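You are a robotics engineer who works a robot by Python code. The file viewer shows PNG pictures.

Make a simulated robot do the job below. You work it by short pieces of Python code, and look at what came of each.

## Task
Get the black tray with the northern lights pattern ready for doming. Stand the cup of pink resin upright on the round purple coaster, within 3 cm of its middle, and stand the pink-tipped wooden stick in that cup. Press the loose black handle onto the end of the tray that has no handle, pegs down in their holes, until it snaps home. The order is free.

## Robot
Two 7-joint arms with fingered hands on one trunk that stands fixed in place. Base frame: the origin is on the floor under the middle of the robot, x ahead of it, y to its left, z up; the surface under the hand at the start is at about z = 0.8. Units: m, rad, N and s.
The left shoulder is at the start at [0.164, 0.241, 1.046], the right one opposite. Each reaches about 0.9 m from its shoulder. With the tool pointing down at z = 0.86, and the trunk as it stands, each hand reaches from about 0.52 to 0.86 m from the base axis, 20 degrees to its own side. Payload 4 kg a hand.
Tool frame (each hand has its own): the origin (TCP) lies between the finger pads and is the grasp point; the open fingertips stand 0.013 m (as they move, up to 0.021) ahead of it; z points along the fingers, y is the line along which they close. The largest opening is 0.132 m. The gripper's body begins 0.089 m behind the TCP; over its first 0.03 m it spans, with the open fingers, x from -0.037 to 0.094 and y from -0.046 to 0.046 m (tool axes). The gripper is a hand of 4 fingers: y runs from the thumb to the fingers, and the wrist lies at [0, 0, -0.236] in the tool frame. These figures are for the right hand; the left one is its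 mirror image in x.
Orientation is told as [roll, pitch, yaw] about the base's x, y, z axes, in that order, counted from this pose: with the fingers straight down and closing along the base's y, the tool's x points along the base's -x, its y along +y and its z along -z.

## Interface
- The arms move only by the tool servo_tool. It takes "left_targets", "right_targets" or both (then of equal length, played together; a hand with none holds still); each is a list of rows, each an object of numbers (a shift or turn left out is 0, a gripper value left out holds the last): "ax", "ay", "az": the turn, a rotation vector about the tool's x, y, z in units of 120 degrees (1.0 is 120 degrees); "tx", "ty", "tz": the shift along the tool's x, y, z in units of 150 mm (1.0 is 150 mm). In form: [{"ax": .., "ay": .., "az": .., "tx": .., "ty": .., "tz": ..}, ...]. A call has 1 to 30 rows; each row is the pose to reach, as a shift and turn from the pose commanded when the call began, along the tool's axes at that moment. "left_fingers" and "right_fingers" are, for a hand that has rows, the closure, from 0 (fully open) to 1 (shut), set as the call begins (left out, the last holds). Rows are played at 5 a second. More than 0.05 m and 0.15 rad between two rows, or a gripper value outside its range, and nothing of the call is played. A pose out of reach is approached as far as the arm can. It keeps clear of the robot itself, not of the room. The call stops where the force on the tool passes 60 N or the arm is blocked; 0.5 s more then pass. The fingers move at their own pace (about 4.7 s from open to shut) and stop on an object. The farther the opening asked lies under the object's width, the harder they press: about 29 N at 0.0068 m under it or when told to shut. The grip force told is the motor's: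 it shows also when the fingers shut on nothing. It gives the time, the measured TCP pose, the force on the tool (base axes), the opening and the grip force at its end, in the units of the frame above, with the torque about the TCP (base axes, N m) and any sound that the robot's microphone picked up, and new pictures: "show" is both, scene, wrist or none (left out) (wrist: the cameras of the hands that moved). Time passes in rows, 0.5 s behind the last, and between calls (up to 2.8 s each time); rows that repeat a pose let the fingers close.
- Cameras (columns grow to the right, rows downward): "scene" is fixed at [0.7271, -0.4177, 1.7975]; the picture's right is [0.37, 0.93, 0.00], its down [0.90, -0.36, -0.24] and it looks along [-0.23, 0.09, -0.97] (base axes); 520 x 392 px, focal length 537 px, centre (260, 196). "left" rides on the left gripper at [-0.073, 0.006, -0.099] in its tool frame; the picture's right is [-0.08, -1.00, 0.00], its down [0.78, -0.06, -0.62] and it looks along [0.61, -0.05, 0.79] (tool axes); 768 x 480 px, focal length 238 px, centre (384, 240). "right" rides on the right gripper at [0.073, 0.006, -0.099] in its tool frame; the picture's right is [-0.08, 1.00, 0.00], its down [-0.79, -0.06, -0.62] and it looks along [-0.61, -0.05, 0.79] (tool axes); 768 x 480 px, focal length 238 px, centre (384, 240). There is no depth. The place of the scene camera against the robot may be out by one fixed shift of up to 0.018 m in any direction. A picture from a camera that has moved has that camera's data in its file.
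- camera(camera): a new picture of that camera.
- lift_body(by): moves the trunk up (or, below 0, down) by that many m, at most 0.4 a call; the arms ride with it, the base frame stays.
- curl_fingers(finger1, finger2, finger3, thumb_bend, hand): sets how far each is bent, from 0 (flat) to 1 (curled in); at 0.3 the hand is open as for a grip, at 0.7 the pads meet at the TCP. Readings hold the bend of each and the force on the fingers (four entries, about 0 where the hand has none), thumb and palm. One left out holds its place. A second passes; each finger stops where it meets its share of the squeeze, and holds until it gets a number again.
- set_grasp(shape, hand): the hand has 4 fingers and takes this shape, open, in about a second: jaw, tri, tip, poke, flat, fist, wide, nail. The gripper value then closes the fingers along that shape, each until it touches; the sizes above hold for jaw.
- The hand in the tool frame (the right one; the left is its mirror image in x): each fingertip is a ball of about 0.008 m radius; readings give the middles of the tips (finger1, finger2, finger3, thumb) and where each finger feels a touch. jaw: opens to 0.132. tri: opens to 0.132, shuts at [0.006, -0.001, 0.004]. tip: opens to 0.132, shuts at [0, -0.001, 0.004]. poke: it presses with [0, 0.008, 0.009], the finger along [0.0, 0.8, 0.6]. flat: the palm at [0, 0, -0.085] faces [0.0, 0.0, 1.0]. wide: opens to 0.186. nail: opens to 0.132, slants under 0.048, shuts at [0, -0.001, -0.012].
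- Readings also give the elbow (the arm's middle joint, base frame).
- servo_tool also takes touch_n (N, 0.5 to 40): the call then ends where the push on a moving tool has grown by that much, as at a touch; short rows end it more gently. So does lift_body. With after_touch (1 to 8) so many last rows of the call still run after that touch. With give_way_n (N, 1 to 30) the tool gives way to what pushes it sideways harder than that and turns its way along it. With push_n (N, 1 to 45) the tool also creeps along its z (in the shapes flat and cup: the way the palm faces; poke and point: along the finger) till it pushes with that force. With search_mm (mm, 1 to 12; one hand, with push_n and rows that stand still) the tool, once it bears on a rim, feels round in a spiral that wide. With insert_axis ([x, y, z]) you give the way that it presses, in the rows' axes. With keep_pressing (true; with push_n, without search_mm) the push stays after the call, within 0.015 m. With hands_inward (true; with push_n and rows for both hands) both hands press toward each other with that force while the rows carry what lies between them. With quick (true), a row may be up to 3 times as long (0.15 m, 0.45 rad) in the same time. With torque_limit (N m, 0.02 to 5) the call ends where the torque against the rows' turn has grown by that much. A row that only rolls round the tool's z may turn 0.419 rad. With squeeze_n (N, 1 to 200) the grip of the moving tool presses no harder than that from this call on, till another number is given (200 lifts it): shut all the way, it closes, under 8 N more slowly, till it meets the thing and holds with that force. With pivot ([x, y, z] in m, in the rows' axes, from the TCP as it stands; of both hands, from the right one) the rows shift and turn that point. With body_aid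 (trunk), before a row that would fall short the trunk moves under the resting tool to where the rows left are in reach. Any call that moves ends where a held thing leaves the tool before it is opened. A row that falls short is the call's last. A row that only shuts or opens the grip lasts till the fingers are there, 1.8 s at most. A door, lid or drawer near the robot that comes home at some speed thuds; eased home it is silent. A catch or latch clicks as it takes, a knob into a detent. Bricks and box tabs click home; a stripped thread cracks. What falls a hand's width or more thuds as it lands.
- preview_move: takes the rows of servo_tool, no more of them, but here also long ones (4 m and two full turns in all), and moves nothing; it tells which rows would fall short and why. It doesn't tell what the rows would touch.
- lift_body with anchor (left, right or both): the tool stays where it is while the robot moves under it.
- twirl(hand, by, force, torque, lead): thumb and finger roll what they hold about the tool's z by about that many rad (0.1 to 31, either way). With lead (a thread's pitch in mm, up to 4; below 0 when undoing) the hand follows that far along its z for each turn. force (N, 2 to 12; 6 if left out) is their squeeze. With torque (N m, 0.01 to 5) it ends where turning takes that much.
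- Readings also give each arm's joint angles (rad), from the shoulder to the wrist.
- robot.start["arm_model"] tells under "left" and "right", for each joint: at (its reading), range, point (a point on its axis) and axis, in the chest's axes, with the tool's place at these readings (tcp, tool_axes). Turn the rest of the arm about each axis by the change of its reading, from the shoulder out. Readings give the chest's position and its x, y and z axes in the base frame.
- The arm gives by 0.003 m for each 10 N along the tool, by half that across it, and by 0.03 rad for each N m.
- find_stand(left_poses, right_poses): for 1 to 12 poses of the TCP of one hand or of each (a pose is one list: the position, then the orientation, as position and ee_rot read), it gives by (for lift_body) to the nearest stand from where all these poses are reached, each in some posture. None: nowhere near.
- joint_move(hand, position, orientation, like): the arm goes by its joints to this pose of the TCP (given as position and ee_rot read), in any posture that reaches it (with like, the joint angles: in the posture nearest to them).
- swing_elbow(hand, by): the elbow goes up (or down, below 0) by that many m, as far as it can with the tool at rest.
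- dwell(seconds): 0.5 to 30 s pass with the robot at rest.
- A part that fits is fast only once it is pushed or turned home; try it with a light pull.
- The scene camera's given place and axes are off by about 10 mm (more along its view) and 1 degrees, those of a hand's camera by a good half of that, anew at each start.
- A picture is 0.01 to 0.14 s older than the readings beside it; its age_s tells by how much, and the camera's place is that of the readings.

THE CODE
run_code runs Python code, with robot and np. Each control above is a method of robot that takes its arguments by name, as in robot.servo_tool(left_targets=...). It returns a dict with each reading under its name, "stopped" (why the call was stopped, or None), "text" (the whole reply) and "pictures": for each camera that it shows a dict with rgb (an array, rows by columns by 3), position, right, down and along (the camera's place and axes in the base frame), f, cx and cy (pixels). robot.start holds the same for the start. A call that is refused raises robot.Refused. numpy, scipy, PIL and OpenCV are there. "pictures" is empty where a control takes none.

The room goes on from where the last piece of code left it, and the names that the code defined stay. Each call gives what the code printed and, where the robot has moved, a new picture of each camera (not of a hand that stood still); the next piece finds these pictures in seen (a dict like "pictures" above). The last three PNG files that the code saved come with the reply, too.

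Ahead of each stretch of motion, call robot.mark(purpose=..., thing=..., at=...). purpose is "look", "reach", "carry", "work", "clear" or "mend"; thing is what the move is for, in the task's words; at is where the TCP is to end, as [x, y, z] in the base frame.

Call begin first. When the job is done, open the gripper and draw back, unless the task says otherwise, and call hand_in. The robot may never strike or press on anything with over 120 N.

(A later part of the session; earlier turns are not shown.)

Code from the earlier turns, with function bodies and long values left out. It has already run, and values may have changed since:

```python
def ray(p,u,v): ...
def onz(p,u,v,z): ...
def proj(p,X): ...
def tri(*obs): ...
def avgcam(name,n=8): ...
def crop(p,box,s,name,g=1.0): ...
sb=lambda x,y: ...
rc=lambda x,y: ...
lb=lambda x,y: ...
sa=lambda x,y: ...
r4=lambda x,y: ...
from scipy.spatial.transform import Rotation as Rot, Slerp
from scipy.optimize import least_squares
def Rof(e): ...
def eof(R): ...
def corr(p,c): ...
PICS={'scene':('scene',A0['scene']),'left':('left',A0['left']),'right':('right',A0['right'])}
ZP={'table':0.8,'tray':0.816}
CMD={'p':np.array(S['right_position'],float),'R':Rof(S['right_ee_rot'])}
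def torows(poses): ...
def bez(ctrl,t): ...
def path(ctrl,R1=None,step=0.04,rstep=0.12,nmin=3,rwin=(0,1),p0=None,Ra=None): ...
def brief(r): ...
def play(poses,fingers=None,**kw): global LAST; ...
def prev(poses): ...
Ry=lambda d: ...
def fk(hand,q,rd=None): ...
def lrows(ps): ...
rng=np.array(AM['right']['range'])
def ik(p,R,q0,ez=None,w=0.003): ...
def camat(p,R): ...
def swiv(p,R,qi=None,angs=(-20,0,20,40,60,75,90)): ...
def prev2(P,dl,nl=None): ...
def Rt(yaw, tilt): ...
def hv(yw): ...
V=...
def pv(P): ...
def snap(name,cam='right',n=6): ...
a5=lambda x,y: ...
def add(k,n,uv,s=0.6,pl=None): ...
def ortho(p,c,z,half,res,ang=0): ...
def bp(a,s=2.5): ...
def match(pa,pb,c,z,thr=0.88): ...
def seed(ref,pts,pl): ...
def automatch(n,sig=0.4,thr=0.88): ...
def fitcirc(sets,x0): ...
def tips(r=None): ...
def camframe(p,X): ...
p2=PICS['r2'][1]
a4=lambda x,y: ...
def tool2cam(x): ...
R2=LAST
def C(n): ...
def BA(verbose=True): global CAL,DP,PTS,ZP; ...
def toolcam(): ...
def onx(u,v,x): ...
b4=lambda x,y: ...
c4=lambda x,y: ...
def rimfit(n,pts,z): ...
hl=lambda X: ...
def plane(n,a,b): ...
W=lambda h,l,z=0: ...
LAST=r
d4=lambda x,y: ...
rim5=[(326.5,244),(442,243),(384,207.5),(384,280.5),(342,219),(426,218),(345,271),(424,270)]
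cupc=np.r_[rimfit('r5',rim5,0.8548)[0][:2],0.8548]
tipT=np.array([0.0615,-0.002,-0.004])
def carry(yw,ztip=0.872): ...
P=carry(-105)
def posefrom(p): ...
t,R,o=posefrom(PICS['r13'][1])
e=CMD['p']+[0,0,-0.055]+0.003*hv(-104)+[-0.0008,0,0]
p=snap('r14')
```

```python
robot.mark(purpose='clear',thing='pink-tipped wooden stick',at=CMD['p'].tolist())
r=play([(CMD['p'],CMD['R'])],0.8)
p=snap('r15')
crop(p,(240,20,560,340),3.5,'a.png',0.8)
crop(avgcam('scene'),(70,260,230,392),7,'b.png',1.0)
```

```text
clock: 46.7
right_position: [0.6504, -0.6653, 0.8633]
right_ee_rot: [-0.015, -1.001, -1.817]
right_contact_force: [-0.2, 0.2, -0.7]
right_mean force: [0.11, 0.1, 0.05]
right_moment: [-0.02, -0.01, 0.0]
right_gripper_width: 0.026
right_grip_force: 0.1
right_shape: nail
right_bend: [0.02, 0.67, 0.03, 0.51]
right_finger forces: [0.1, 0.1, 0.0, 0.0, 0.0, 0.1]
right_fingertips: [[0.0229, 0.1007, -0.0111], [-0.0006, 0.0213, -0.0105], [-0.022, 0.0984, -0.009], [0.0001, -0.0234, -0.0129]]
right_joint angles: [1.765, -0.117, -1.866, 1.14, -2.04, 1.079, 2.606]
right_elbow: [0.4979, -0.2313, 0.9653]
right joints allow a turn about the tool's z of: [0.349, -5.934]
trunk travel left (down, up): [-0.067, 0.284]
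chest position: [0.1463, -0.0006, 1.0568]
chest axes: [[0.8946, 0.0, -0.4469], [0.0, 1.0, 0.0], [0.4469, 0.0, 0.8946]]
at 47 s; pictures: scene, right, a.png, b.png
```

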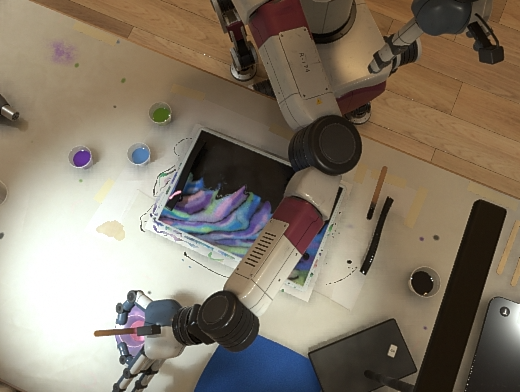

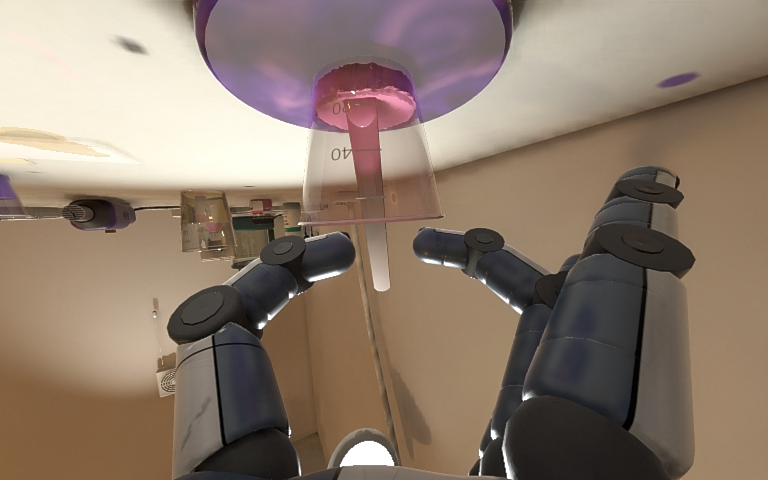

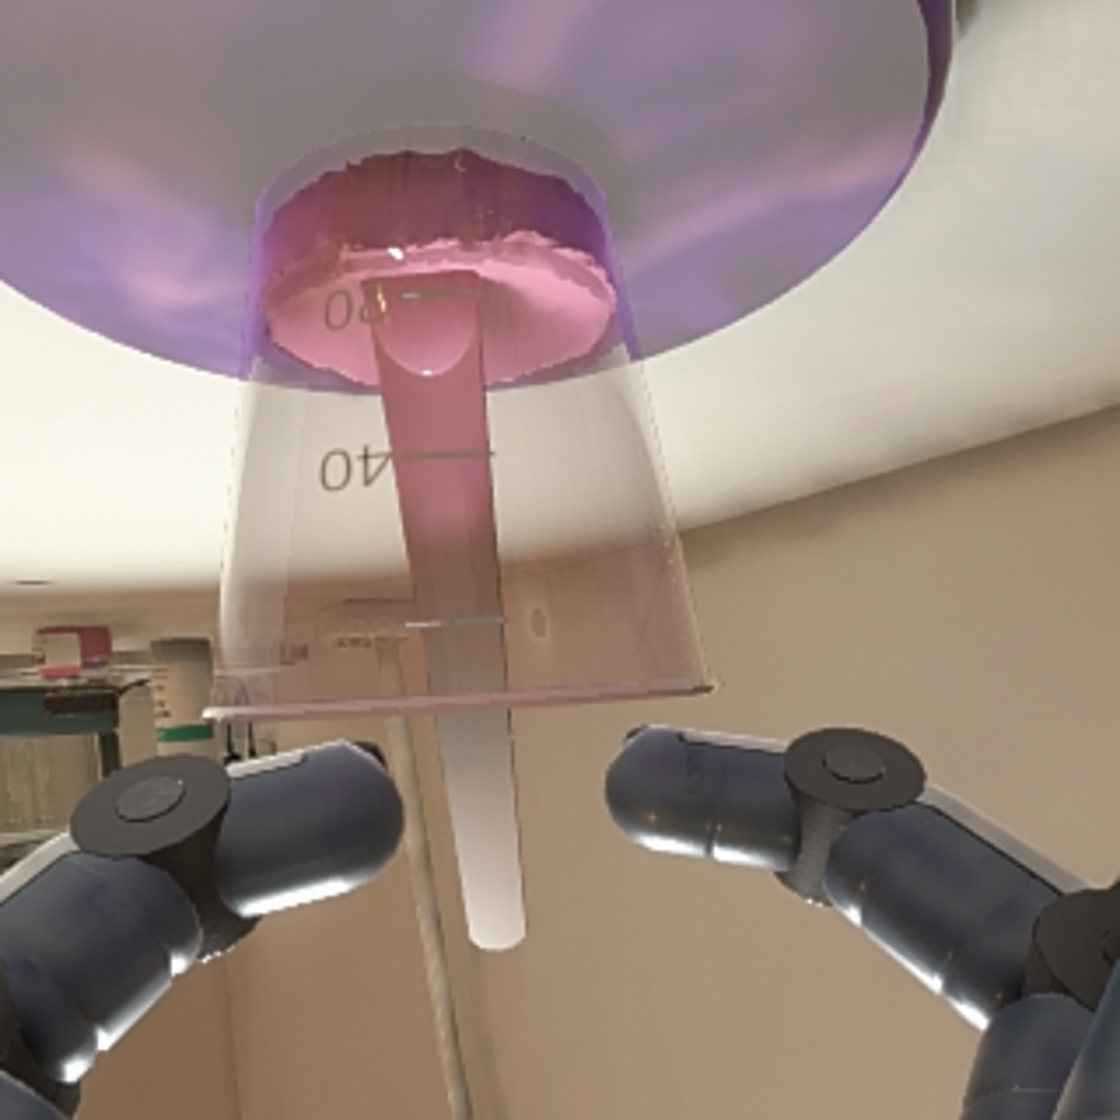

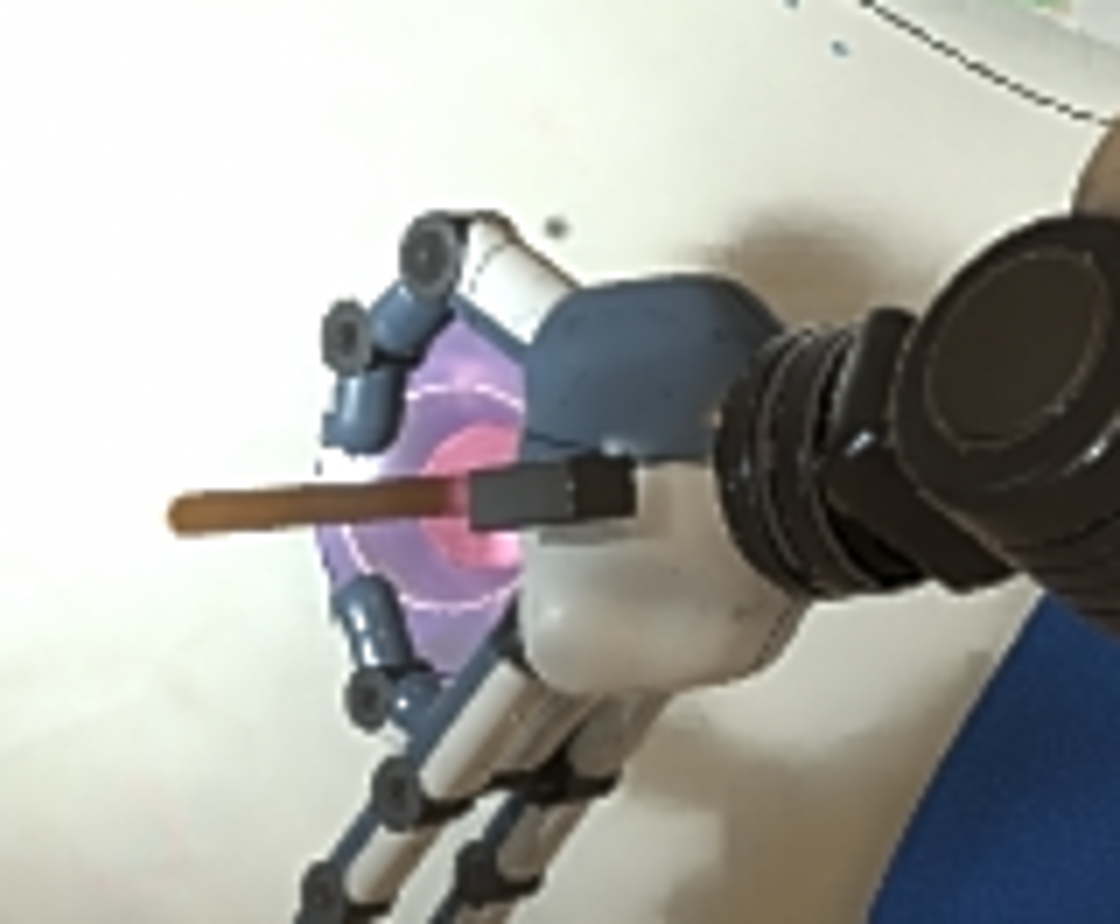

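```python
N1,d1=plane('scene',(366,373),(415,390));N2,d2=plane('r6',(348.5,374),(343,466));N3,d3=plane('right',(484.5,326),(500,368));N4,d4_=plane('r9',(700,274),(766,318))
for z in [0.83,1.0,1.1,1.15,1.2,1.25]:
    Aa=np.array([N1,N2,N3,N4]);b=np.array([d1,d2,d3,d4_])-Aa[:,2]*z;xy,res,_,_=np.linalg.lstsq(Aa[:,:2],b,rcond=None);print(z,xy,np.sqrt(res),proj(C('scene'),np.r_[xy,z]),onz(C('scene'),474,203,z),onz(C('scene'),445,290,z))
for k in ['H1','H2']: print(k,PTS[k])
for n,uvs in [('r1',[a5(593,856),a5(896,890)]),('r2',[a4(559,910),a4(841,937)])]:
    print(n,[onz(C(n),*uv,ZP['table']) for uv in uvs])
crop(PICS['r1'][1],(345,255,475,305),11,'a.png',0.6)
crop(PICS['r2'][1],(345,290,485,345),10,'b.png',0.6)
crop(PICS['r10'][1],(60,10,220,290),4,'c.png',0.5)
ret=CMD['p']+0.06*hv(-104)+[0,0,0.07]
qa,e,el=ik(ret,CMD['R'],np.array(LAST['right_joint angles']));print(qa,e,el)
over=np.array([0.615,-0.25,0.89])
qb,e,el=ik(over,Ry(-42),np.array([2.6,0.45,0.8,1.67,-1.05,-1.1,0.05]),np.array([0.41,-0.43,1.2]));print(qb,e,el)
for t_ in np.linspace(0,1,11):
    a,B_,pts=fk('right',qa+(qb-qa)*t_);print(a.round(3),B_[:,2].round(2),'wrist',pts[5].round(3),'elbow',pts[3].round(3))
```

```text
0.83 [ 0.8689 -0.2868] [0.0012] [367.3482 373.6487] [0.6619 0.0232 0.83  ] [ 0.7877 -0.0978  0.83  ]
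1.0 [ 0.8676 -0.2884] [0.0123] [388.113  383.2103] [ 0.6736 -0.0544  1.    ] [ 0.7777 -0.1546  1.    ]
1.1 [ 0.8669 -0.2894] [0.0197] [405.0724 391.0196] [ 0.6805 -0.1001  1.1   ] [ 0.7718 -0.188   1.1   ]
1.15 [ 0.8665 -0.2899] [0.0234] [415.5239 395.8322] [ 0.6839 -0.1229  1.15  ] [ 0.7689 -0.2047  1.15  ]
1.2 [ 0.8661 -0.2904] [0.0271] [427.7317 401.4535] [ 0.6874 -0.1458  1.2   ] [ 0.7659 -0.2214  1.2   ]
1.25 [ 0.8657 -0.2908] [0.0308] [442.1792 408.1061] [ 0.6908 -0.1686  1.25  ] [ 0.763 -0.238  1.25 ]
H1 [ 0.5691 -0.244   0.8205]
H2 [ 0.6393 -0.3077  0.8203]
r1 [array([ 0.6857, -0.1988,  0.7996]), array([ 0.6138, -0.1353,  0.7996])]
r2 [array([ 0.6861, -0.1983,  0.7996]), array([ 0.6146, -0.1321,  0.7996])]
[ 1.8553 -0.2345 -1.928   1.195  -2.1062  1.1969  2.5687] 6.155495645767559e-08 [ 0.5011 -0.1898  0.9978]
[ 2.743   0.7243  0.8276  1.8027 -1.1033 -1.2628 -0.0297] 1.801935176368367e-05 [ 0.3839 -0.4524  1.2093]
[ 0.665 -0.606  0.932] [-0.22 -0.81 -0.54] wrist [ 0.718 -0.414  1.059] elbow [ 0.501 -0.19   0.998]
[ 0.649 -0.667  0.869] [-0.11 -0.73 -0.67] wrist [ 0.675 -0.495  1.028] elbow [ 0.507 -0.224  1.019]
[ 0.633 -0.701  0.806] [ 0.01 -0.66 -0.75] wrist [ 0.63  -0.545  0.984] elbow [ 0.508 -0.257  1.042]
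[ 0.619 -0.708  0.748] [ 0.11 -0.61 -0.78] wrist [ 0.593 -0.564  0.933] elbow [ 0.505 -0.287  1.064]
[ 0.61  -0.688  0.698] [ 0.16 -0.58 -0.8 ] wrist [ 0.572 -0.551  0.886] elbow [ 0.499 -0.315  1.087]
[ 0.607 -0.643  0.66 ] [ 0.16 -0.55 -0.82] wrist [ 0.57  -0.513  0.854] elbow [ 0.489 -0.34   1.109]
[ 0.613 -0.573  0.643] [ 0.12 -0.49 -0.86] wrist [ 0.584 -0.457  0.847] elbow [ 0.475 -0.364  1.132]
[ 0.625 -0.486  0.656] [ 0.08 -0.39 -0.92] wrist [ 0.606 -0.393  0.872] elbow [ 0.458 -0.387  1.154]
[ 0.636 -0.394  0.703] [ 0.04 -0.26 -0.96] wrist [ 0.627 -0.332  0.931] elbow [ 0.438 -0.409  1.175]
[ 0.636 -0.31   0.785] [ 0.01 -0.12 -0.99] wrist [ 0.634 -0.282  1.019] elbow [ 0.413 -0.431  1.194]
[ 0.615 -0.25   0.89 ] [-0. -0. -1.] wrist [ 0.615 -0.25   1.126] elbow [ 0.384 -0.452  1.209]
at 47 s; pictures: a.png, b.png, c.png
```

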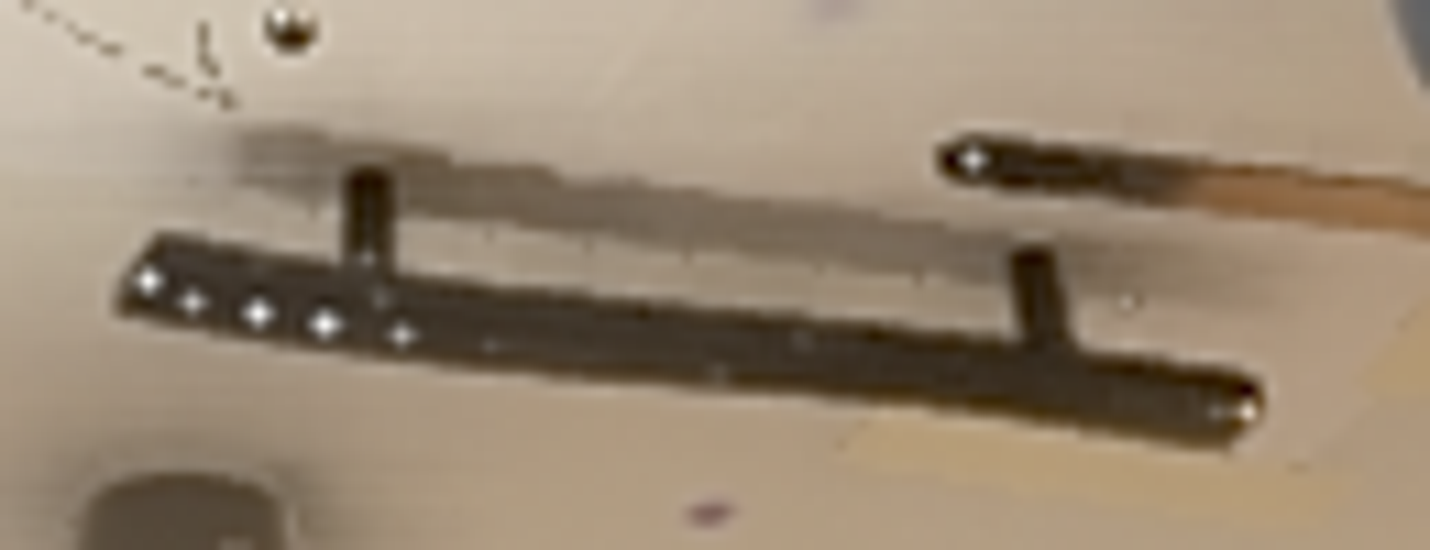

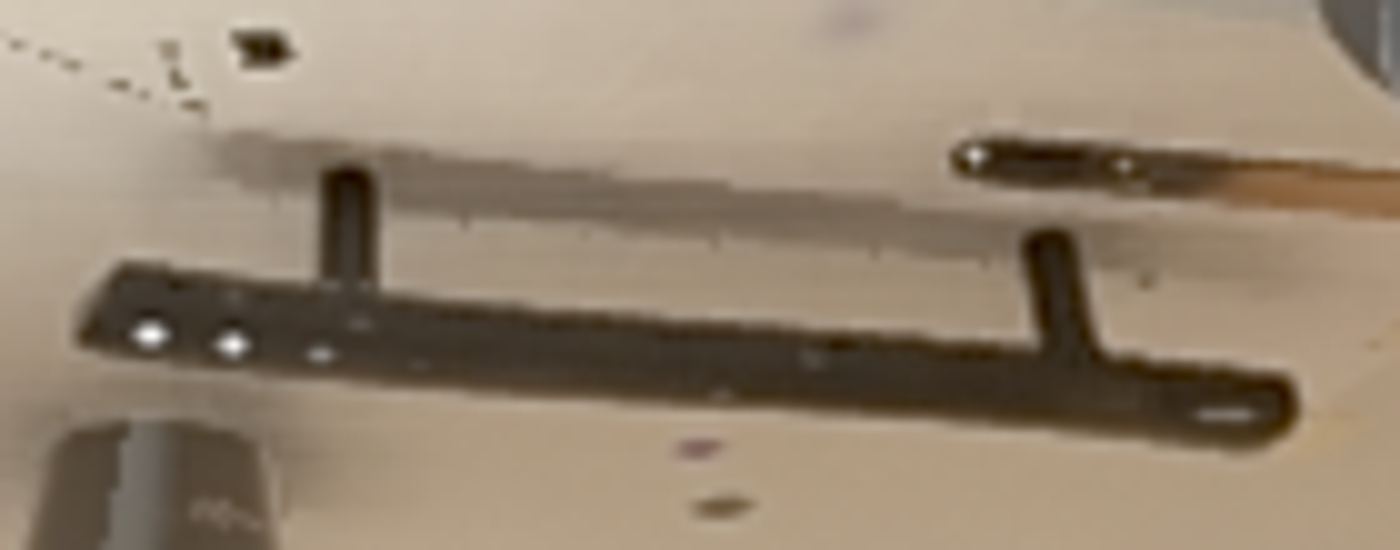

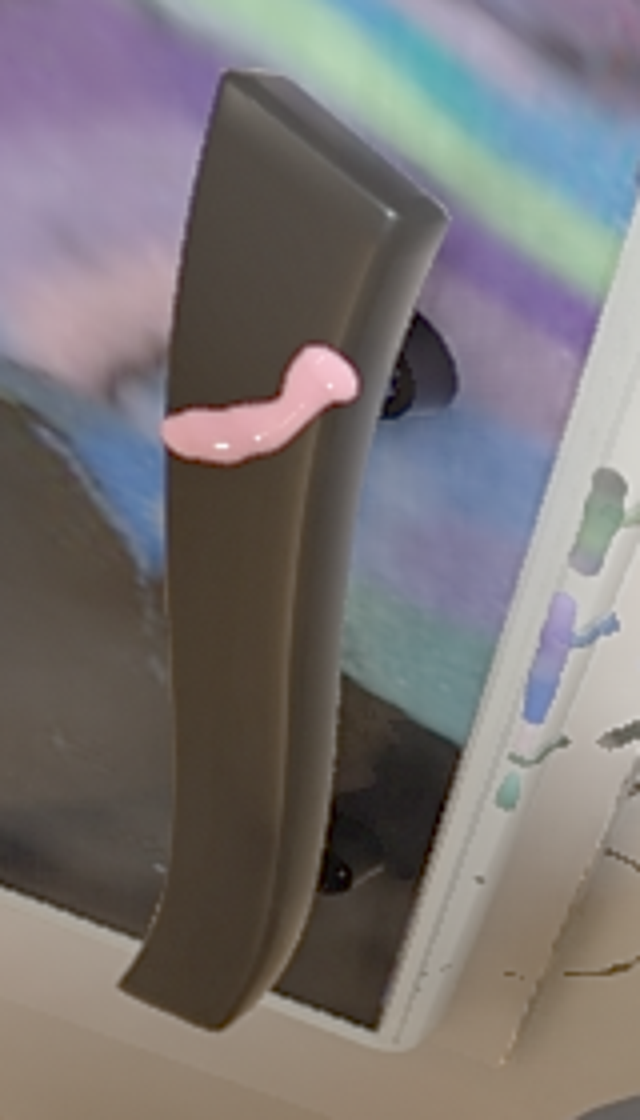

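```python
def emul(P,q):
    out=[]
    for t,R in P:
        q,e,el=ik(t,R,q);out.append((q,e,el))
    return out
qn=np.array(LAST['right_joint angles'])
HP=np.array([[0.094,0.02,-0.089],[0.03,0.085,0.012],[-0.03,0.085,0.012],[0,-0.087,0.012],[-0.07,0,-0.1]])
stk=np.array([V(cupc,0.855),V(cupc-0.03*hv(-104),0.86),V(cupc-0.063*hv(-104),0.892)])
def ang(Ra,Rb): return np.linalg.norm(Rot.from_matrix(Ra.T@Rb).as_rotvec())
def optim(qa):
    def f(qm):
        F=[fk('right',qa+(qm-qa)*t) for t in np.linspace(0,1,9)]
        X=np.array([x[0] for x in F]);zl=min(X[0,2],X[-1,2])
        Hs=np.concatenate([x[0]+HP@x[1].T for x in F[1:]]+[X[1:]])
        dm=np.linalg.norm(Hs[:,None]-stk[None],axis=2).min()
        L=np.linalg.norm(np.diff(X,axis=0),axis=1).sum()+np.linalg.norm(X[-1]-over)
        A_=sum(ang(a[1],b[1]) for a,b in zip(F[:-1],F[1:]))+ang(F[-1][1],Ry(-42))
        return np.r_[L*2,0.3*A_,60*np.clip(zl-0.02-X[:,2],0,None),60*max(0,0.07-dm),60*max(0,0.88-Hs[:,2].min()),10*max(0,qm[5]+0.35),10*max(0,0.0-qm[2]),40*max(0,F[-1][2][5][1]+0.33)]
    best=min((least_squares(f,x0,bounds=(rng[:,0]+.06,rng[:,1]-.06),max_nfev=60) for x0 in [[2.7,0.5,0.1,1.0,-0.5,-0.5,0.2],[2.85,0.4,0.1,1.0,-1.2,-0.5,0.8]]),key=lambda s:s.cost)
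    return best.x,best.cost
cands={}
for yw,tl,dz,db in [(-104,-57,0.11,0.06),(-95,-45,0.11,0.08),(-104,-40,0.12,0.10)]:
    ret=CMD['p']+db*hv(-104)+[0,0,dz]
    P=path([CMD['p']+[0.005,0.02,0.05],ret],Rt(yw,tl),step=0.03,rwin=(0.3,1));pv(P)
    qa=emul(P,qn)[-1][0];qm,c=optim(qa);print((yw,tl,dz,db),qa,qm,c);cands[(yw,tl)]=(P,qa,qm)
    for t_ in np.linspace(0,1,6):
        a,B_,pts=fk('right',qa+(qm-qa)*t_);print('  ',a.round(3),np.degrees(eof(B_)).round(),'wrist',pts[5].round(3),'elbow',pts[3].round(3))
    P2=path([over],Ry(-42),p0=a,Ra=B_);print('  then',emul(P2,qm)[-1])
```

```text
6 [['every row is in reach']]
(-104, -57, 0.11, 0.06) [ 1.9201 -0.2367 -1.9432  1.2077 -2.1134  1.2108  2.5038] [ 2.7746  0.158  -0.0297  1.2064 -0.3471 -0.7288 -0.7358] 1.6050324728525285
   [ 0.665 -0.606  0.972] [   0.  -57. -104.] wrist [ 0.713 -0.414  1.101] elbow [ 0.503 -0.189  1.02 ]
   [ 0.752 -0.631  0.906] [  5. -44. -76.] wrist [ 0.691 -0.477  1.075] elbow [ 0.507 -0.218  1.067]
   [ 0.821 -0.629  0.907] [ 20. -52. -70.] wrist [ 0.684 -0.494  1.044] elbow [ 0.502 -0.243  1.114]
   [ 0.841 -0.617  0.92 ] [ 26. -58. -75.] wrist [ 0.696 -0.467  1.032] elbow [ 0.489 -0.264  1.162]
   [ 0.831 -0.546  0.906] [ 12. -48. -67.] wrist [ 0.718 -0.406  1.06 ] elbow [ 0.466 -0.281  1.208]
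   [ 0.813 -0.375  0.921] [  6. -23. -46.] wrist [ 0.729 -0.327  1.137] elbow [ 0.435 -0.297  1.254]
  then (array([ 2.9571,  0.4842,  0.4443,  1.8028, -0.7823, -1.0034, -0.2364]), np.float64(5.542749002843875e-08), array([ 0.373 , -0.39  ,  1.2784]))
7 [['every row is in reach']]
(-95, -45, 0.11, 0.08) [ 2.0471 -0.2873 -1.8291  1.3252 -1.981   1.187   2.2277] [ 2.8619  0.188  -0.0045  1.295  -0.4697 -0.9748 -0.6861] 0.9808511592465824
   [ 0.67  -0.587  0.972] [ -0. -45. -95.] wrist [ 0.685 -0.421  1.139] elbow [ 0.501 -0.173  1.06 ]
   [ 0.753 -0.623  0.936] [ 10. -44. -74.] wrist [ 0.668 -0.477  1.102] elbow [ 0.502 -0.206  1.105]
   [ 0.801 -0.638  0.942] [ 21. -56. -73.] wrist [ 0.666 -0.489  1.066] elbow [ 0.493 -0.235  1.149]
   [ 0.799 -0.632  0.941] [ 17. -60. -75.] wrist [ 0.681 -0.461  1.053] elbow [ 0.476 -0.261  1.193]
   [ 0.773 -0.557  0.918] [ -1. -46. -63.] wrist [ 0.702 -0.402  1.081] elbow [ 0.45  -0.285  1.236]
   [ 0.739 -0.392  0.933] [ -6. -16. -44.] wrist [ 0.71  -0.329  1.158] elbow [ 0.415 -0.306  1.276]
  then (array([ 2.9571,  0.4842,  0.4443,  1.8028, -0.7823, -1.0034, -0.2364]), np.float64(4.5644310984511e-08), array([ 0.373 , -0.39  ,  1.2784]))
8 [['every row is in reach']]
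(-104, -40, 0.12, 0.1) [ 2.0938 -0.2213 -1.842   1.1481 -2.0383  1.3953  2.4304] [ 2.8834  0.2081 -0.0059  1.4402 -0.7909 -0.8401 -0.4499] 0.9750206090449369
   [ 0.675 -0.568  0.982] [   0.  -40. -104.] wrist [ 0.712 -0.42   1.163] elbow [ 0.504 -0.195  1.076]
   [ 0.751 -0.61   0.941] [ 12. -35. -81.] wrist [ 0.681 -0.488  1.131] elbow [ 0.501 -0.225  1.119]
   [ 0.801 -0.629  0.94 ] [ 26. -45. -76.] wrist [ 0.665 -0.508  1.09 ] elbow [ 0.489 -0.252  1.161]
   [ 0.806 -0.628  0.939] [ 25. -55. -77.] wrist [ 0.669 -0.481  1.063] elbow [ 0.47  -0.275  1.203]
   [ 0.78  -0.569  0.919] [  5. -50. -64.] wrist [ 0.683 -0.416  1.071] elbow [ 0.444 -0.295  1.242]
   [ 0.733 -0.432  0.919] [-11. -26. -42.] wrist [ 0.688 -0.329  1.127] elbow [ 0.409 -0.313  1.28 ]
  then (array([ 2.955 ,  0.4879,  0.4489,  1.8028, -0.7875, -1.0065, -0.2326]), np.float64(9.854410253608735e-09), array([ 0.3731, -0.391 ,  1.2776]))
at 47 s; pictures: scene
```

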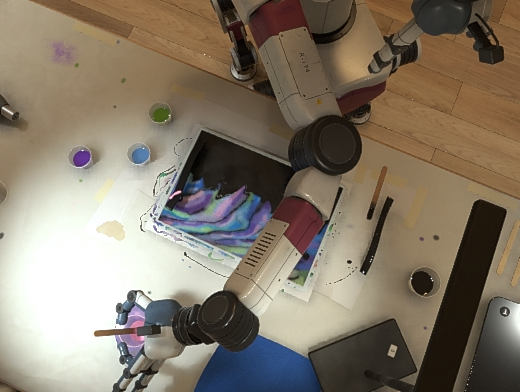

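```python
wp=np.array([0.7046,-0.8476]);wn=np.array([-0.668,0.744])
print('socket',onz(C('r5'),394,368,0.8),onz(C('right'),432,350,0.8),'pot',onz(C('r5'),448,378,0.8))
def segd(X,a,b):
    a,b=np.array(a),np.array(b);t=np.clip((X-a)@(b-a)/((b-a)@(b-a)),0,1);return np.linalg.norm(X-a-t[:,None]*(b-a),axis=1)
def metrics(qa,qm,n=9):
    F=[fk('right',qa+(qm-qa)*t) for t in np.linspace(0,1,n)]
    X=np.array([x[0] for x in F]);zl=min(X[0,2],X[-1,2]);Wr=np.array([x[2][5] for x in F])
    Hs=np.concatenate([x[0]+HP@x[1].T for x in F[1:]]+[X[1:]])
    return dict(dm=np.linalg.norm(Hs[:,None]-stk[None],axis=2).min(),L=np.linalg.norm(np.diff(X,axis=0),axis=1).sum()+np.linalg.norm(X[-1]-over),
      A=sum(ang(a[1],b[1]) for a,b in zip(F[:-1],F[1:]))+ang(F[-1][1],Ry(-42)),sink=zl-X[:,2].min(),low=Hs[:,2].min(),wall=((Hs[:,:2]-wp)@wn).min(),
      lamp=min(segd(Wr,[0.70,-0.12,1.17],[0.87,-0.28,1.17]).min(),segd(Hs,[0.87,-0.285,0.8],[0.87,-0.28,1.17]).min()+0.05),dev=segd(X,X[0],X[-1]).max())
def optim(qa):
    def f(qm):
        m=metrics(qa,qm,7)
        return np.r_[m['L']*2,0.3*m['A'],60*max(0,m['sink']-0.025),60*max(0,0.07-m['dm']),60*max(0,0.875-m['low']),60*max(0,0.10-m['wall']),60*max(0,0.16-m['lamp']),10*max(0,qm[5]+0.4),10*max(0,0.08-qm[2]),60*max(0,m['dev']-0.16)]
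    s=least_squares(f,[2.88,0.25,0.1,1.5,-0.8,-0.8,-0.4],bounds=(rng[:,0]+.05,rng[:,1]-.05),max_nfev=50)
    return s.x,s.cost
cands=[]
for yw,tl,ret in [(-95,-45,[0.65,-0.59,0.99]),(-90,-40,[0.63,-0.58,0.99]),(-80,-35,[0.63,-0.57,1.0]),(-95,-30,[0.65,-0.54,0.99]),(-80,-25,[0.64,-0.53,0.99]),(-70,-40,[0.66,-0.56,1.0]),(-100,-45,[0.66,-0.55,1.01])]:
    P=path([CMD['p']+[0.005,0.02,0.05],np.array(ret)],Rt(yw,tl),step=0.035,rwin=(0.2,1));pv(P)
    qa=emul(P,qn)[-1][0];qm,c=optim(qa);print((yw,tl,ret),qa.round(2),qm.round(2),round(c,2),{k:round(float(v),3) for k,v in metrics(qa,qm,15).items()});cands.append((P,qa,qm))
```

```text
socket [ 1.0481 -0.4289  0.8   ] [ 1.0359 -0.4174  0.8   ] pot [ 1.0787 -0.272   0.8   ]
6 [['every row is in reach']]
(-95, -45, [0.65, -0.59, 0.99]) [ 2.08 -0.31 -1.83  1.4  -1.98  1.18  2.15] [ 2.82  0.05 -0.04  1.46 -0.82 -0.79 -0.07] 3.56 {'dm': 0.046, 'L': 0.579, 'A': 1.964, 'sink': 0.008, 'low': 0.864, 'wall': 0.082, 'lamp': 0.139, 'dev': 0.138}
7 [['every row is in reach']]
(-90, -40, [0.63, -0.58, 0.99]) [ 2.14 -0.35 -1.78  1.54 -1.91  1.17  1.95] [ 2.87  0.07 -0.04  1.49 -0.68 -0.8  -0.07] 3.4 {'dm': 0.043, 'L': 0.566, 'A': 1.878, 'sink': 0.011, 'low': 0.869, 'wall': 0.096, 'lamp': 0.142, 'dev': 0.14}
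9 [['every row is in reach']]
(-80, -35, [0.63, -0.57, 1.0]) [ 2.24 -0.36 -1.73  1.6  -1.85  1.18  1.7 ] [ 2.91  0.14 -0.03  1.44 -0.65 -0.86 -0.09] 2.19 {'dm': 0.055, 'L': 0.572, 'A': 1.927, 'sink': 0.013, 'low': 0.897, 'wall': 0.092, 'lamp': 0.149, 'dev': 0.143}
8 [['every row is in reach']]
(-95, -30, [0.65, -0.54, 0.99]) [ 2.2  -0.31 -1.76  1.38 -1.96  1.39  2.12] [ 2.9   0.21  0.04  1.47 -0.9  -0.84 -0.51] 1.04 {'dm': 0.059, 'L': 0.578, 'A': 2.207, 'sink': 0.016, 'low': 0.873, 'wall': 0.096, 'lamp': 0.157, 'dev': 0.155}
11 [['every row is in reach']]
(-80, -25, [0.64, -0.53, 0.99]) [ 2.28 -0.35 -1.69  1.52 -1.88  1.35  1.76] [ 2.91  0.25  0.07  1.44 -0.76 -0.91 -0.43] 0.82 {'dm': 0.064, 'L': 0.573, 'A': 1.898, 'sink': 0.021, 'low': 0.878, 'wall': 0.104, 'lamp': 0.159, 'dev': 0.161}
10 [['every row is in reach']]
(-70, -40, [0.66, -0.56, 1.0]) [ 2.12 -0.39 -1.85  1.64 -1.64  1.18  1.52] [ 2.89  0.19 -0.02  1.34 -0.7  -0.86 -0.75] 1.58 {'dm': 0.064, 'L': 0.603, 'A': 1.714, 'sink': 0.034, 'low': 0.871, 'wall': 0.093, 'lamp': 0.155, 'dev': 0.14}
8 [['every row is in reach']]
(-100, -45, [0.66, -0.55, 1.01]) [ 2.08 -0.34 -1.89  1.32 -2.06  1.32  2.31] [ 2.87  0.17  0.01  1.44 -1.08 -0.74 -0.49] 1.56 {'dm': 0.059, 'L': 0.613, 'A': 2.333, 'sink': 0.026, 'low': 0.874, 'wall': 0.092, 'lamp': 0.152, 'dev': 0.148}
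at 47 s; pictures: scene
```

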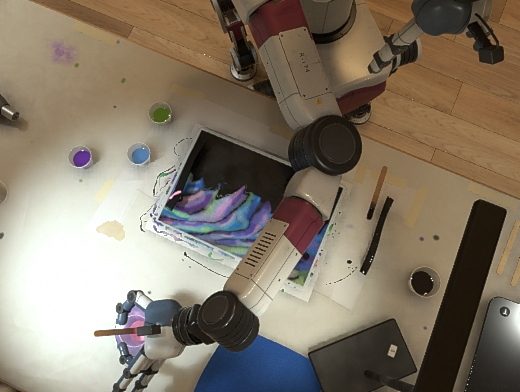

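```python
ret=np.array([0.645,-0.53,1.0])
robot.mark(purpose='clear',thing='pink-tipped wooden stick',at=ret.tolist())
P=path([CMD['p']+[0.005,0.02,0.05],ret],Rt(-87,-26),step=0.035,rstep=0.14,rwin=(0.2,1));pv(P)
r=play(P)
qa=np.array(r['right_joint angles']);qm,c=optim(qa);print(qm,c,{k:round(float(v),3) for k,v in metrics(qa,qm,15).items()})
for t_ in np.linspace(0,1,9):
    a,B_,pts=fk('right',qa+(qm-qa)*t_);print('  ',a.round(3),np.degrees(eof(B_)).round(),'wrist',pts[5].round(3),'elbow',pts[3].round(3))
P2=path([over],Ry(-42),p0=a,Ra=B_)
for x in emul(P2,qm): print(x[0].round(2),x[2].round(3))
```

```text
8 [['every row is in reach']]
clock: 49.3
right_position: [0.6434, -0.5288, 1.0019]
right_ee_rot: [0.002, -0.457, -1.521]
right_contact_force: [0.0, 0.2, -0.1]
right_moment: [-0.02, 0.01, 0.01]
right_gripper_width: 0.0261
right_grip_force: 0.0
right_shape: nail
right_bend: [0.02, 0.67, 0.03, 0.51]
right_finger forces: [0.1, 0.0, 0.0, 0.0, 0.0, 0.0]
right_fingertips: [[0.0229, 0.1007, -0.0111], [-0.0006, 0.0213, -0.0105], [-0.0229, 0.1, -0.0095], [0.0001, -0.0234, -0.0129]]
right_joint angles: [2.047, -0.265, -2.059, 1.45, -1.669, 1.627, 1.874]
right_elbow: [0.5002, -0.175, 1.0639]
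right joints allow a turn about the tool's z of: [1.047, -0.698]
trunk travel left (down, up): [-0.067, 0.284]
chest position: [0.146, -0.0006, 1.0571]
chest axes: [[0.8951, 0.0, -0.4459], [0.0, 1.0, 0.0], [0.4459, 0.0, 0.8951]]
[ 2.8955  0.1445 -0.0528  1.4039 -0.89   -0.7292 -0.8261] 2.574385979486566 {'dm': 0.055, 'L': 0.655, 'A': 2.461, 'sink': 0.028, 'low': 0.882, 'wall': 0.09, 'lamp': 0.153, 'dev': 0.169}
   [ 0.643 -0.529  1.003] [  0. -26. -87.] wrist [ 0.638 -0.425  1.215] elbow [ 0.502 -0.178  1.067]
   [ 0.68  -0.582  0.98 ] [  4. -29. -71.] wrist [ 0.625 -0.478  1.185] elbow [ 0.502 -0.198  1.096]
   [ 0.716 -0.617  0.961] [  7. -37. -59.] wrist [ 0.618 -0.51   1.148] elbow [ 0.499 -0.216  1.125]
   [ 0.747 -0.636  0.949] [  6. -46. -50.] wrist [ 0.619 -0.522  1.111] elbow [ 0.492 -0.233  1.153]
   [ 0.77  -0.639  0.941] [ -1. -53. -41.] wrist [ 0.629 -0.512  1.082] elbow [ 0.482 -0.248  1.181]
   [ 0.784 -0.624  0.935] [-12. -56. -32.] wrist [ 0.647 -0.482  1.066] elbow [ 0.469 -0.261  1.208]
   [ 0.791 -0.586  0.933] [-21. -52. -24.] wrist [ 0.668 -0.438  1.07 ] elbow [ 0.452 -0.272  1.235]
   [ 0.789 -0.525  0.939] [-26. -42. -18.] wrist [ 0.686 -0.382  1.097] elbow [ 0.432 -0.283  1.261]
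   [ 0.775 -0.442  0.962] [-26. -29. -10.] wrist [ 0.692 -0.321  1.147] elbow [ 0.408 -0.293  1.286]
[ 2.91  0.15 -0.04  1.42 -0.87 -0.75 -0.82] [ 0.405 -0.293  1.289]
[ 2.92  0.15 -0.01  1.45 -0.83 -0.78 -0.8 ] [ 0.401 -0.293  1.293]
[ 2.95  0.15  0.02  1.49 -0.78 -0.81 -0.77] [ 0.395 -0.294  1.298]
[ 2.96  0.27  0.17  1.54 -0.89 -0.93 -0.63] [ 0.388 -0.327  1.295]
[ 2.96  0.35  0.28  1.59 -0.92 -1.   -0.52] [ 0.383 -0.351  1.29 ]
[ 2.96  0.4   0.35  1.64 -0.9  -1.04 -0.43] [ 0.38  -0.365  1.287]
[ 2.96  0.43  0.39  1.7  -0.86 -1.04 -0.36] [ 0.377 -0.375  1.284]
[ 2.96  0.46  0.42  1.74 -0.83 -1.03 -0.3 ] [ 0.375 -0.382  1.282]
[ 2.96  0.47  0.43  1.78 -0.8  -1.01 -0.26] [ 0.374 -0.386  1.28 ]
[ 2.96  0.48  0.44  1.8  -0.78 -1.   -0.24] [ 0.373 -0.389  1.279]
at 49 s; pictures: scene, right
```

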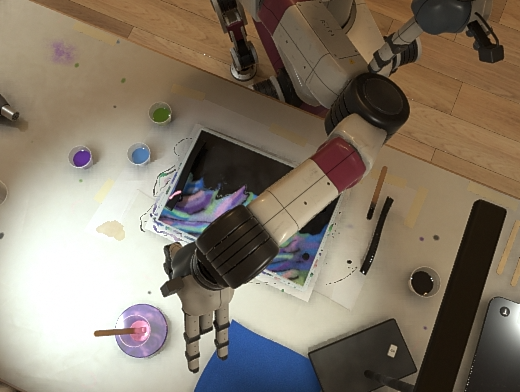

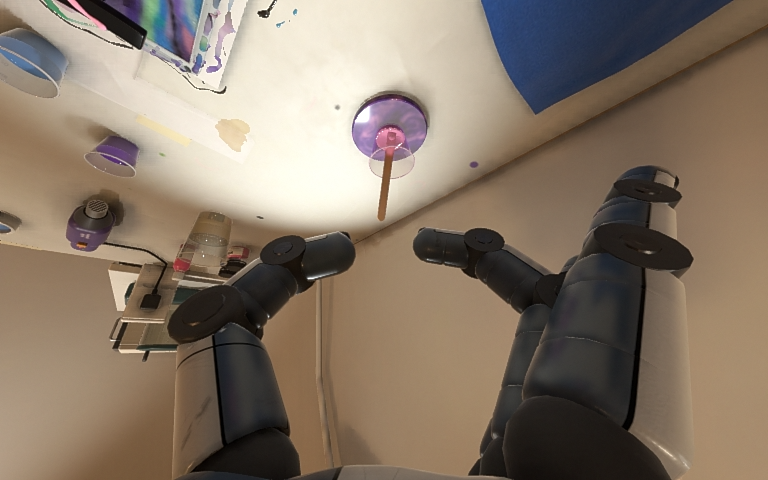

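```python
p=snap('r16')
HP=np.array([[0.094,0.04,-0.089],[0.094,-0.04,-0.089],[0.094,0,-0.089],[0.094,0,-0.12],[0.03,0.11,-0.005],[-0.03,0.11,-0.005],[0.01,-0.072,-0.045],[0.01,-0.045,-0.005],[-0.08,0,-0.1]])
def optim2(qa,x0):
    def f(qm):
        m=metrics(qa,qm,9)
        return np.r_[m['L']*2,0.3*m['A'],80*max(0,m['sink']-0.038),80*max(0,0.065-m['dm']),80*max(0,0.87-m['low']),80*max(0,0.075-m['wall']),80*max(0,0.14-m['lamp']),10*max(0,qm[5]+0.4),10*max(0,0.2-qm[2]),80*max(0,m['dev']-0.185)]
    s=least_squares(f,x0,bounds=(rng[:,0]+.05,rng[:,1]-.05),max_nfev=80)
    return s.x,s.cost
rs=np.random.RandomState(0);sol=[]
for i in range(10):
    x0=np.array([2.88,0.2,0.15,1.4,-0.9,-0.7,-0.5])+rs.randn(7)*[0.01,0.15,0.05,0.25,0.5,0.25,0.6]
    q_,c=optim2(qa,x0);sol.append((c,q_))
sol.sort(key=lambda x:x[0])
for c,q_ in sol[:5]: print(round(c,2),q_.round(2),fk('right',q_)[0].round(3),{k:round(float(v),3) for k,v in metrics(qa,q_,25).items()})
qm=sol[0][1]
for t_ in np.linspace(0,1,9):
    a,B_,pts=fk('right',qa+(qm-qa)*t_);print('  ',a.round(3),np.degrees(eof(B_)).round(),'cam',(a+B_@HP[2]).round(3),'wrist',pts[5].round(3),'elbow',pts[3].round(3))
```

```text
1.71 [ 2.75  0.26  0.11  1.16 -0.91 -1.01 -0.53] [ 0.78  -0.458  0.942] {'dm': 0.065, 'L': 0.701, 'A': 2.186, 'sink': 0.042, 'low': 0.867, 'wall': 0.073, 'lamp': 0.139, 'dev': 0.187}
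1.72 [ 2.75  0.26  0.11  1.16 -0.91 -1.01 -0.52] [ 0.779 -0.458  0.942] {'dm': 0.065, 'L': 0.701, 'A': 2.183, 'sink': 0.042, 'low': 0.868, 'wall': 0.072, 'lamp': 0.139, 'dev': 0.187}
1.99 [ 2.91  0.24  0.13  1.04 -0.97 -1.09 -0.95] [ 0.799 -0.466  1.093] {'dm': 0.1, 'L': 0.806, 'A': 2.679, 'sink': 0.044, 'low': 0.932, 'wall': 0.072, 'lamp': 0.149, 'dev': 0.19}
2.0 [ 2.9   0.19  0.13  1.05 -1.02 -1.14 -0.71] [ 0.795 -0.459  1.094] {'dm': 0.106, 'L': 0.803, 'A': 2.59, 'sink': 0.044, 'low': 0.934, 'wall': 0.076, 'lamp': 0.142, 'dev': 0.19}
2.11 [ 2.8   0.24  0.08  1.17 -0.87 -1.02 -0.99] [ 0.778 -0.456  0.966] {'dm': 0.062, 'L': 0.7, 'A': 2.606, 'sink': 0.041, 'low': 0.869, 'wall': 0.083, 'lamp': 0.138, 'dev': 0.189}
   [ 0.643 -0.529  1.003] [  0. -26. -87.] cam [ 0.637 -0.405  1.041] wrist [ 0.638 -0.425  1.215] elbow [ 0.502 -0.178  1.067]
   [ 0.686 -0.589  0.966] [  4. -30. -72.] cam [ 0.641 -0.471  0.996] wrist [ 0.634 -0.482  1.17 ] elbow [ 0.504 -0.203  1.09 ]
   [ 0.729 -0.627  0.935] [  8. -38. -62.] cam [ 0.657 -0.52   0.948] wrist [ 0.633 -0.516  1.121] elbow [ 0.502 -0.226  1.112]
   [ 0.766 -0.647  0.915] [  9. -47. -56.] cam [ 0.683 -0.548  0.907] wrist [ 0.64  -0.526  1.075] elbow [ 0.498 -0.247  1.134]
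   [ 0.792 -0.65   0.905] [  7. -55. -53.] cam [ 0.708 -0.555  0.879] wrist [ 0.656 -0.512  1.041] elbow [ 0.49  -0.266  1.156]
   [ 0.805 -0.636  0.9  ] [  0. -58. -51.] cam [ 0.726 -0.538  0.868] wrist [ 0.678 -0.481  1.026] elbow [ 0.48  -0.283  1.178]
   [ 0.807 -0.6    0.9  ] [ -8. -54. -48.] cam [ 0.732 -0.497  0.875] wrist [ 0.704 -0.436  1.037] elbow [ 0.468 -0.299  1.2  ]
   [ 0.799 -0.539  0.911] [-14. -44. -45.] cam [ 0.723 -0.434  0.907] wrist [ 0.725 -0.386  1.075] elbow [ 0.452 -0.313  1.223]
   [ 0.78  -0.458  0.942] [-16. -29. -38.] cam [ 0.698 -0.362  0.971] wrist [ 0.734 -0.338  1.14 ] elbow [ 0.434 -0.327  1.245]
at 49 s; pictures: none, as the robot has not moved
```

```python
qm=sol[0][1].copy();qm[0]+=0.012
print({k:round(float(v),3) for k,v in metrics(qa,qm,25).items()})
a,B_,_=fk('right',qm)
robot.mark(purpose='reach',thing='loose black handle',at=[0.650,-0.167,0.828])
try:
    r=robot.joint_move(hand='right',position=a.tolist(),orientation=eof(B_).tolist(),like=qm.tolist());LAST=r
    print('\n'.join(l for l in r['text'].split('\n') if not l.startswith('left_')))
    CMD['p'],CMD['R']=(a,B_) if r['stopped'] is None else (np.array(r['right_position']),Rof(r['right_ee_rot']))
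    print(a,eof(B_))
except robot.Refused as ex: print('refused',ex)
```

```text
{'dm': 0.066, 'L': 0.703, 'A': 2.189, 'sink': 0.044, 'low': 0.872, 'wall': 0.072, 'lamp': 0.138, 'dev': 0.188}
clock: 54.5
right_position: [0.7808, -0.4575, 0.9497]
right_ee_rot: [-0.271, -0.512, -0.681]
right_contact_force: [0.2, 0.3, 0.1]
right_moment: [-0.01, -0.01, 0.03]
right_gripper_width: 0.0261
right_grip_force: 0.1
right_shape: nail
right_bend: [0.02, 0.67, 0.03, 0.51]
right_finger forces: [0.1, 0.1, 0.1, 0.1, 0.0, 0.1]
right_fingertips: [[0.0229, 0.1007, -0.0111], [-0.0006, 0.0213, -0.0105], [-0.0229, 0.1, -0.0095], [0.0001, -0.0234, -0.0129]]
right_joint angles: [2.763, 0.265, 0.113, 1.15, -0.915, -1.026, -0.529]
right_elbow: [0.4286, -0.3263, 1.2457]
trunk travel left (down, up): [-0.067, 0.284]
chest position: [0.1457, -0.0006, 1.0573]
chest axes: [[0.8954, 0.0, -0.4452], [0.0, 1.0, -0.0001], [0.4452, 0.0, 0.8954]]
[ 0.7808 -0.4577  0.9492] [-0.2708 -0.5154 -0.6761]
at 54 s; pictures: scene, right
```

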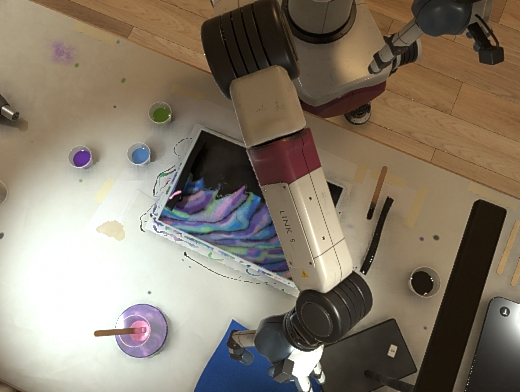

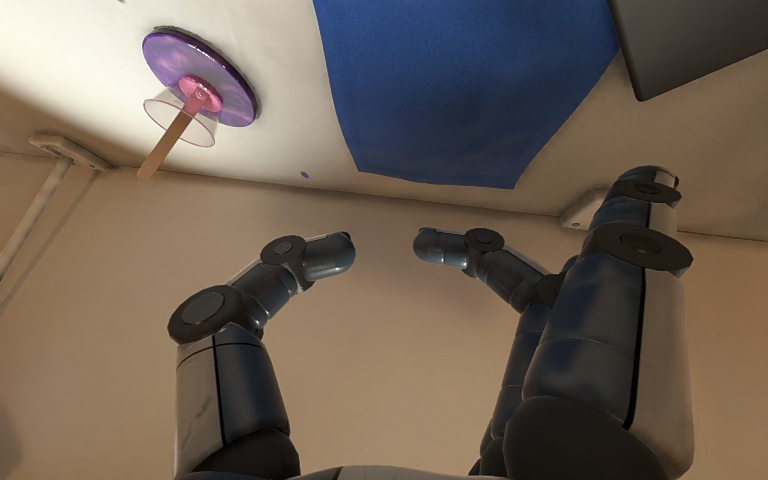

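```python
H1,H2=PTS['H1'],PTS['H2'];Hc=(H1+H2)/2;vv=H2-H1;vv[2]=0;print(np.linalg.norm(vv));vv/=np.linalg.norm(vv);uu=np.cross([0,0,1],vv);yh=np.degrees(np.arctan2(vv[1],vv[0]));print(Hc,yh)
hc=np.array([0.6512,-0.1635,0.823])
Rh=Rot.from_rotvec(vv*np.radians(3)).as_matrix()@Ry(yh);print(Rh)
over=V(hc-0.058*uu,0.868)
c=camat(over,Rh);print(proj(c,np.array([H1,H2,V(hc-0.0475*vv,0.8),V(hc+0.0475*vv,0.8),hc-0.075*vv,hc+0.075*vv])).round())
P=path([np.array([0.68,-0.37,0.89]),np.array([0.60,-0.26,0.868]),over],Rh,step=0.035,rwin=(0,0.8))
rest=[(V(hc,0.85),Rh),(V(hc,0.827),Rh),(V(hc,0.857),Rh),(V(Hc,0.857),Rh),(V(Hc,0.84),Rh),(V(Hc,0.90),Rh)]
pv(P+rest)
for (t,R),x in zip(P+rest,emul(P+rest,np.array(LAST['right_joint angles']))): print(t.round(3),x[0].round(2),x[2].round(3),(t-0.236*R[:,2]).round(3))
```

```text
0.09481794391586866
[ 0.6042 -0.2758  0.8204] -42.20500152081658
[[-0.7407  0.6709  0.0352]
 [ 0.6718  0.7397  0.0388]
 [ 0.      0.0523 -0.9986]]
[[293. 191.]
 [326. 286.]
 [465.  99.]
 [451. 225.]
 [488.  39.]
 [455. 266.]]
19 [['every row is in reach']]
[ 0.773 -0.451  0.945] [ 2.78  0.27  0.12  1.2  -0.91 -1.01 -0.51] [ 0.427 -0.331  1.252] [ 0.727 -0.337  1.146]
[ 0.762 -0.441  0.938] [ 2.81  0.29  0.13  1.26 -0.9  -1.   -0.5 ] [ 0.42  -0.335  1.259] [ 0.717 -0.334  1.144]
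[ 0.746 -0.426  0.93 ] [ 2.84  0.3   0.14  1.33 -0.89 -0.99 -0.48] [ 0.412 -0.34   1.266] [ 0.705 -0.33   1.141]
[ 0.728 -0.407  0.92 ] [ 2.88  0.32  0.16  1.42 -0.86 -0.97 -0.46] [ 0.403 -0.346  1.273] [ 0.691 -0.325  1.138]
[ 0.707 -0.386  0.91 ] [ 2.91  0.35  0.18  1.5  -0.83 -0.96 -0.44] [ 0.394 -0.353  1.279] [ 0.675 -0.318  1.134]
[ 0.686 -0.361  0.9  ] [ 2.94  0.37  0.2   1.59 -0.8  -0.94 -0.43] [ 0.385 -0.361  1.284] [ 0.659 -0.311  1.129]
[ 0.665 -0.335  0.891] [ 2.96  0.42  0.25  1.66 -0.8  -0.93 -0.39] [ 0.378 -0.374  1.284] [ 0.644 -0.302  1.124]
[ 0.646 -0.308  0.883] [ 2.96  0.47  0.32  1.73 -0.81 -0.94 -0.34] [ 0.373 -0.39   1.278] [ 0.63  -0.293  1.118]
[ 0.631 -0.281  0.877] [ 2.96  0.49  0.35  1.78 -0.77 -0.92 -0.32] [ 0.371 -0.395  1.277] [ 0.62  -0.283  1.113]
[ 0.619 -0.256  0.872] [ 2.96  0.48  0.37  1.83 -0.75 -0.89 -0.28] [ 0.373 -0.39   1.279] [ 0.611 -0.265  1.108]
[ 0.613 -0.234  0.87 ] [ 2.95  0.44  0.39  1.86 -0.75 -0.86 -0.23] [ 0.377 -0.377  1.283] [ 0.604 -0.243  1.105]
[ 0.611 -0.217  0.868] [ 2.95  0.4   0.41  1.86 -0.73 -0.84 -0.2 ] [ 0.381 -0.366  1.285] [ 0.603 -0.226  1.104]
[ 0.612 -0.206  0.868] [ 2.94  0.38  0.43  1.86 -0.72 -0.84 -0.19] [ 0.385 -0.358  1.286] [ 0.604 -0.216  1.104]
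[ 0.651 -0.164  0.85 ] [ 2.8   0.27  0.5   1.68 -0.68 -0.86 -0.18] [ 0.422 -0.32   1.262] [ 0.643 -0.173  1.086]
[ 0.651 -0.164  0.827] [ 2.76  0.26  0.48  1.69 -0.7  -0.81 -0.17] [ 0.431 -0.316  1.252] [ 0.643 -0.173  1.063]
[ 0.651 -0.164  0.857] [ 2.81  0.27  0.5   1.68 -0.68 -0.87 -0.18] [ 0.42  -0.321  1.265] [ 0.643 -0.173  1.093]
[ 0.604 -0.276  0.857] [ 2.96  0.56  0.36  1.89 -0.86 -0.88 -0.24] [ 0.364 -0.416  1.268] [ 0.596 -0.285  1.093]
[ 0.604 -0.276  0.84 ] [ 2.92  0.56  0.35  1.89 -0.88 -0.83 -0.23] [ 0.372 -0.414  1.262] [ 0.596 -0.285  1.076]
[ 0.604 -0.276  0.9  ] [ 2.96  0.69  0.55  1.86 -0.96 -1.09 -0.17] [ 0.349 -0.449  1.251] [ 0.596 -0.285  1.136]
at 54 s; pictures: scene
```

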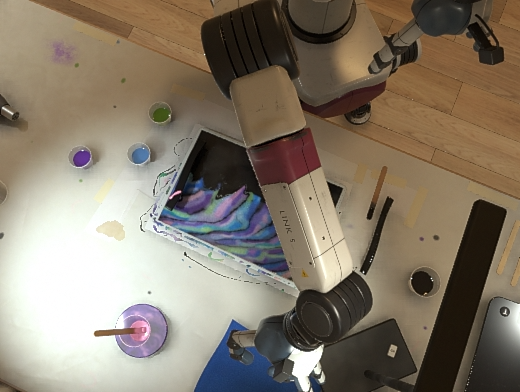

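```python
r=robot.set_grasp(shape='jaw',hand='right');print(r['stopped'])
r=play(P,0.27)
p=snap('r17',n=10)
crop(p,(260,10,540,320),4,'a.png',0.55)
```

```text
None
clock: 58.5
right_position: [0.6125, -0.2057, 0.8691]
right_ee_rot: [0.05, -0.002, -0.735]
right_contact_force: [-0.5, -0.2, 0.0]
right_moment: [-0.03, 0.01, 0.02]
right_gripper_width: 0.0956
right_grip_force: 0.0
right_shape: jaw
right_bend: [0.41, 0.41, 0.41, 0.41]
right_finger forces: [0.0, 0.0, 0.0, 0.0, 0.1, 0.1]
right_fingertips: [[0.0228, 0.0569, 0.0051], [-0.0004, 0.0559, 0.0048], [-0.0224, 0.055, 0.0049], [-0.0005, -0.058, 0.0043]]
right_joint angles: [2.939, 0.393, 0.44, 1.857, -0.74, -0.853, -0.176]
right_elbow: [0.3873, -0.3613, 1.2814]
right joints allow a turn about the tool's z of: [3.142, -3.142]
trunk travel left (down, up): [-0.067, 0.284]
chest position: [0.1464, -0.0007, 1.0567]
chest axes: [[0.8944, 0.0001, -0.4473], [0.0, 1.0, 0.0001], [0.4473, -0.0001, 0.8944]]
at 59 s; pictures: scene, right, a.png
```

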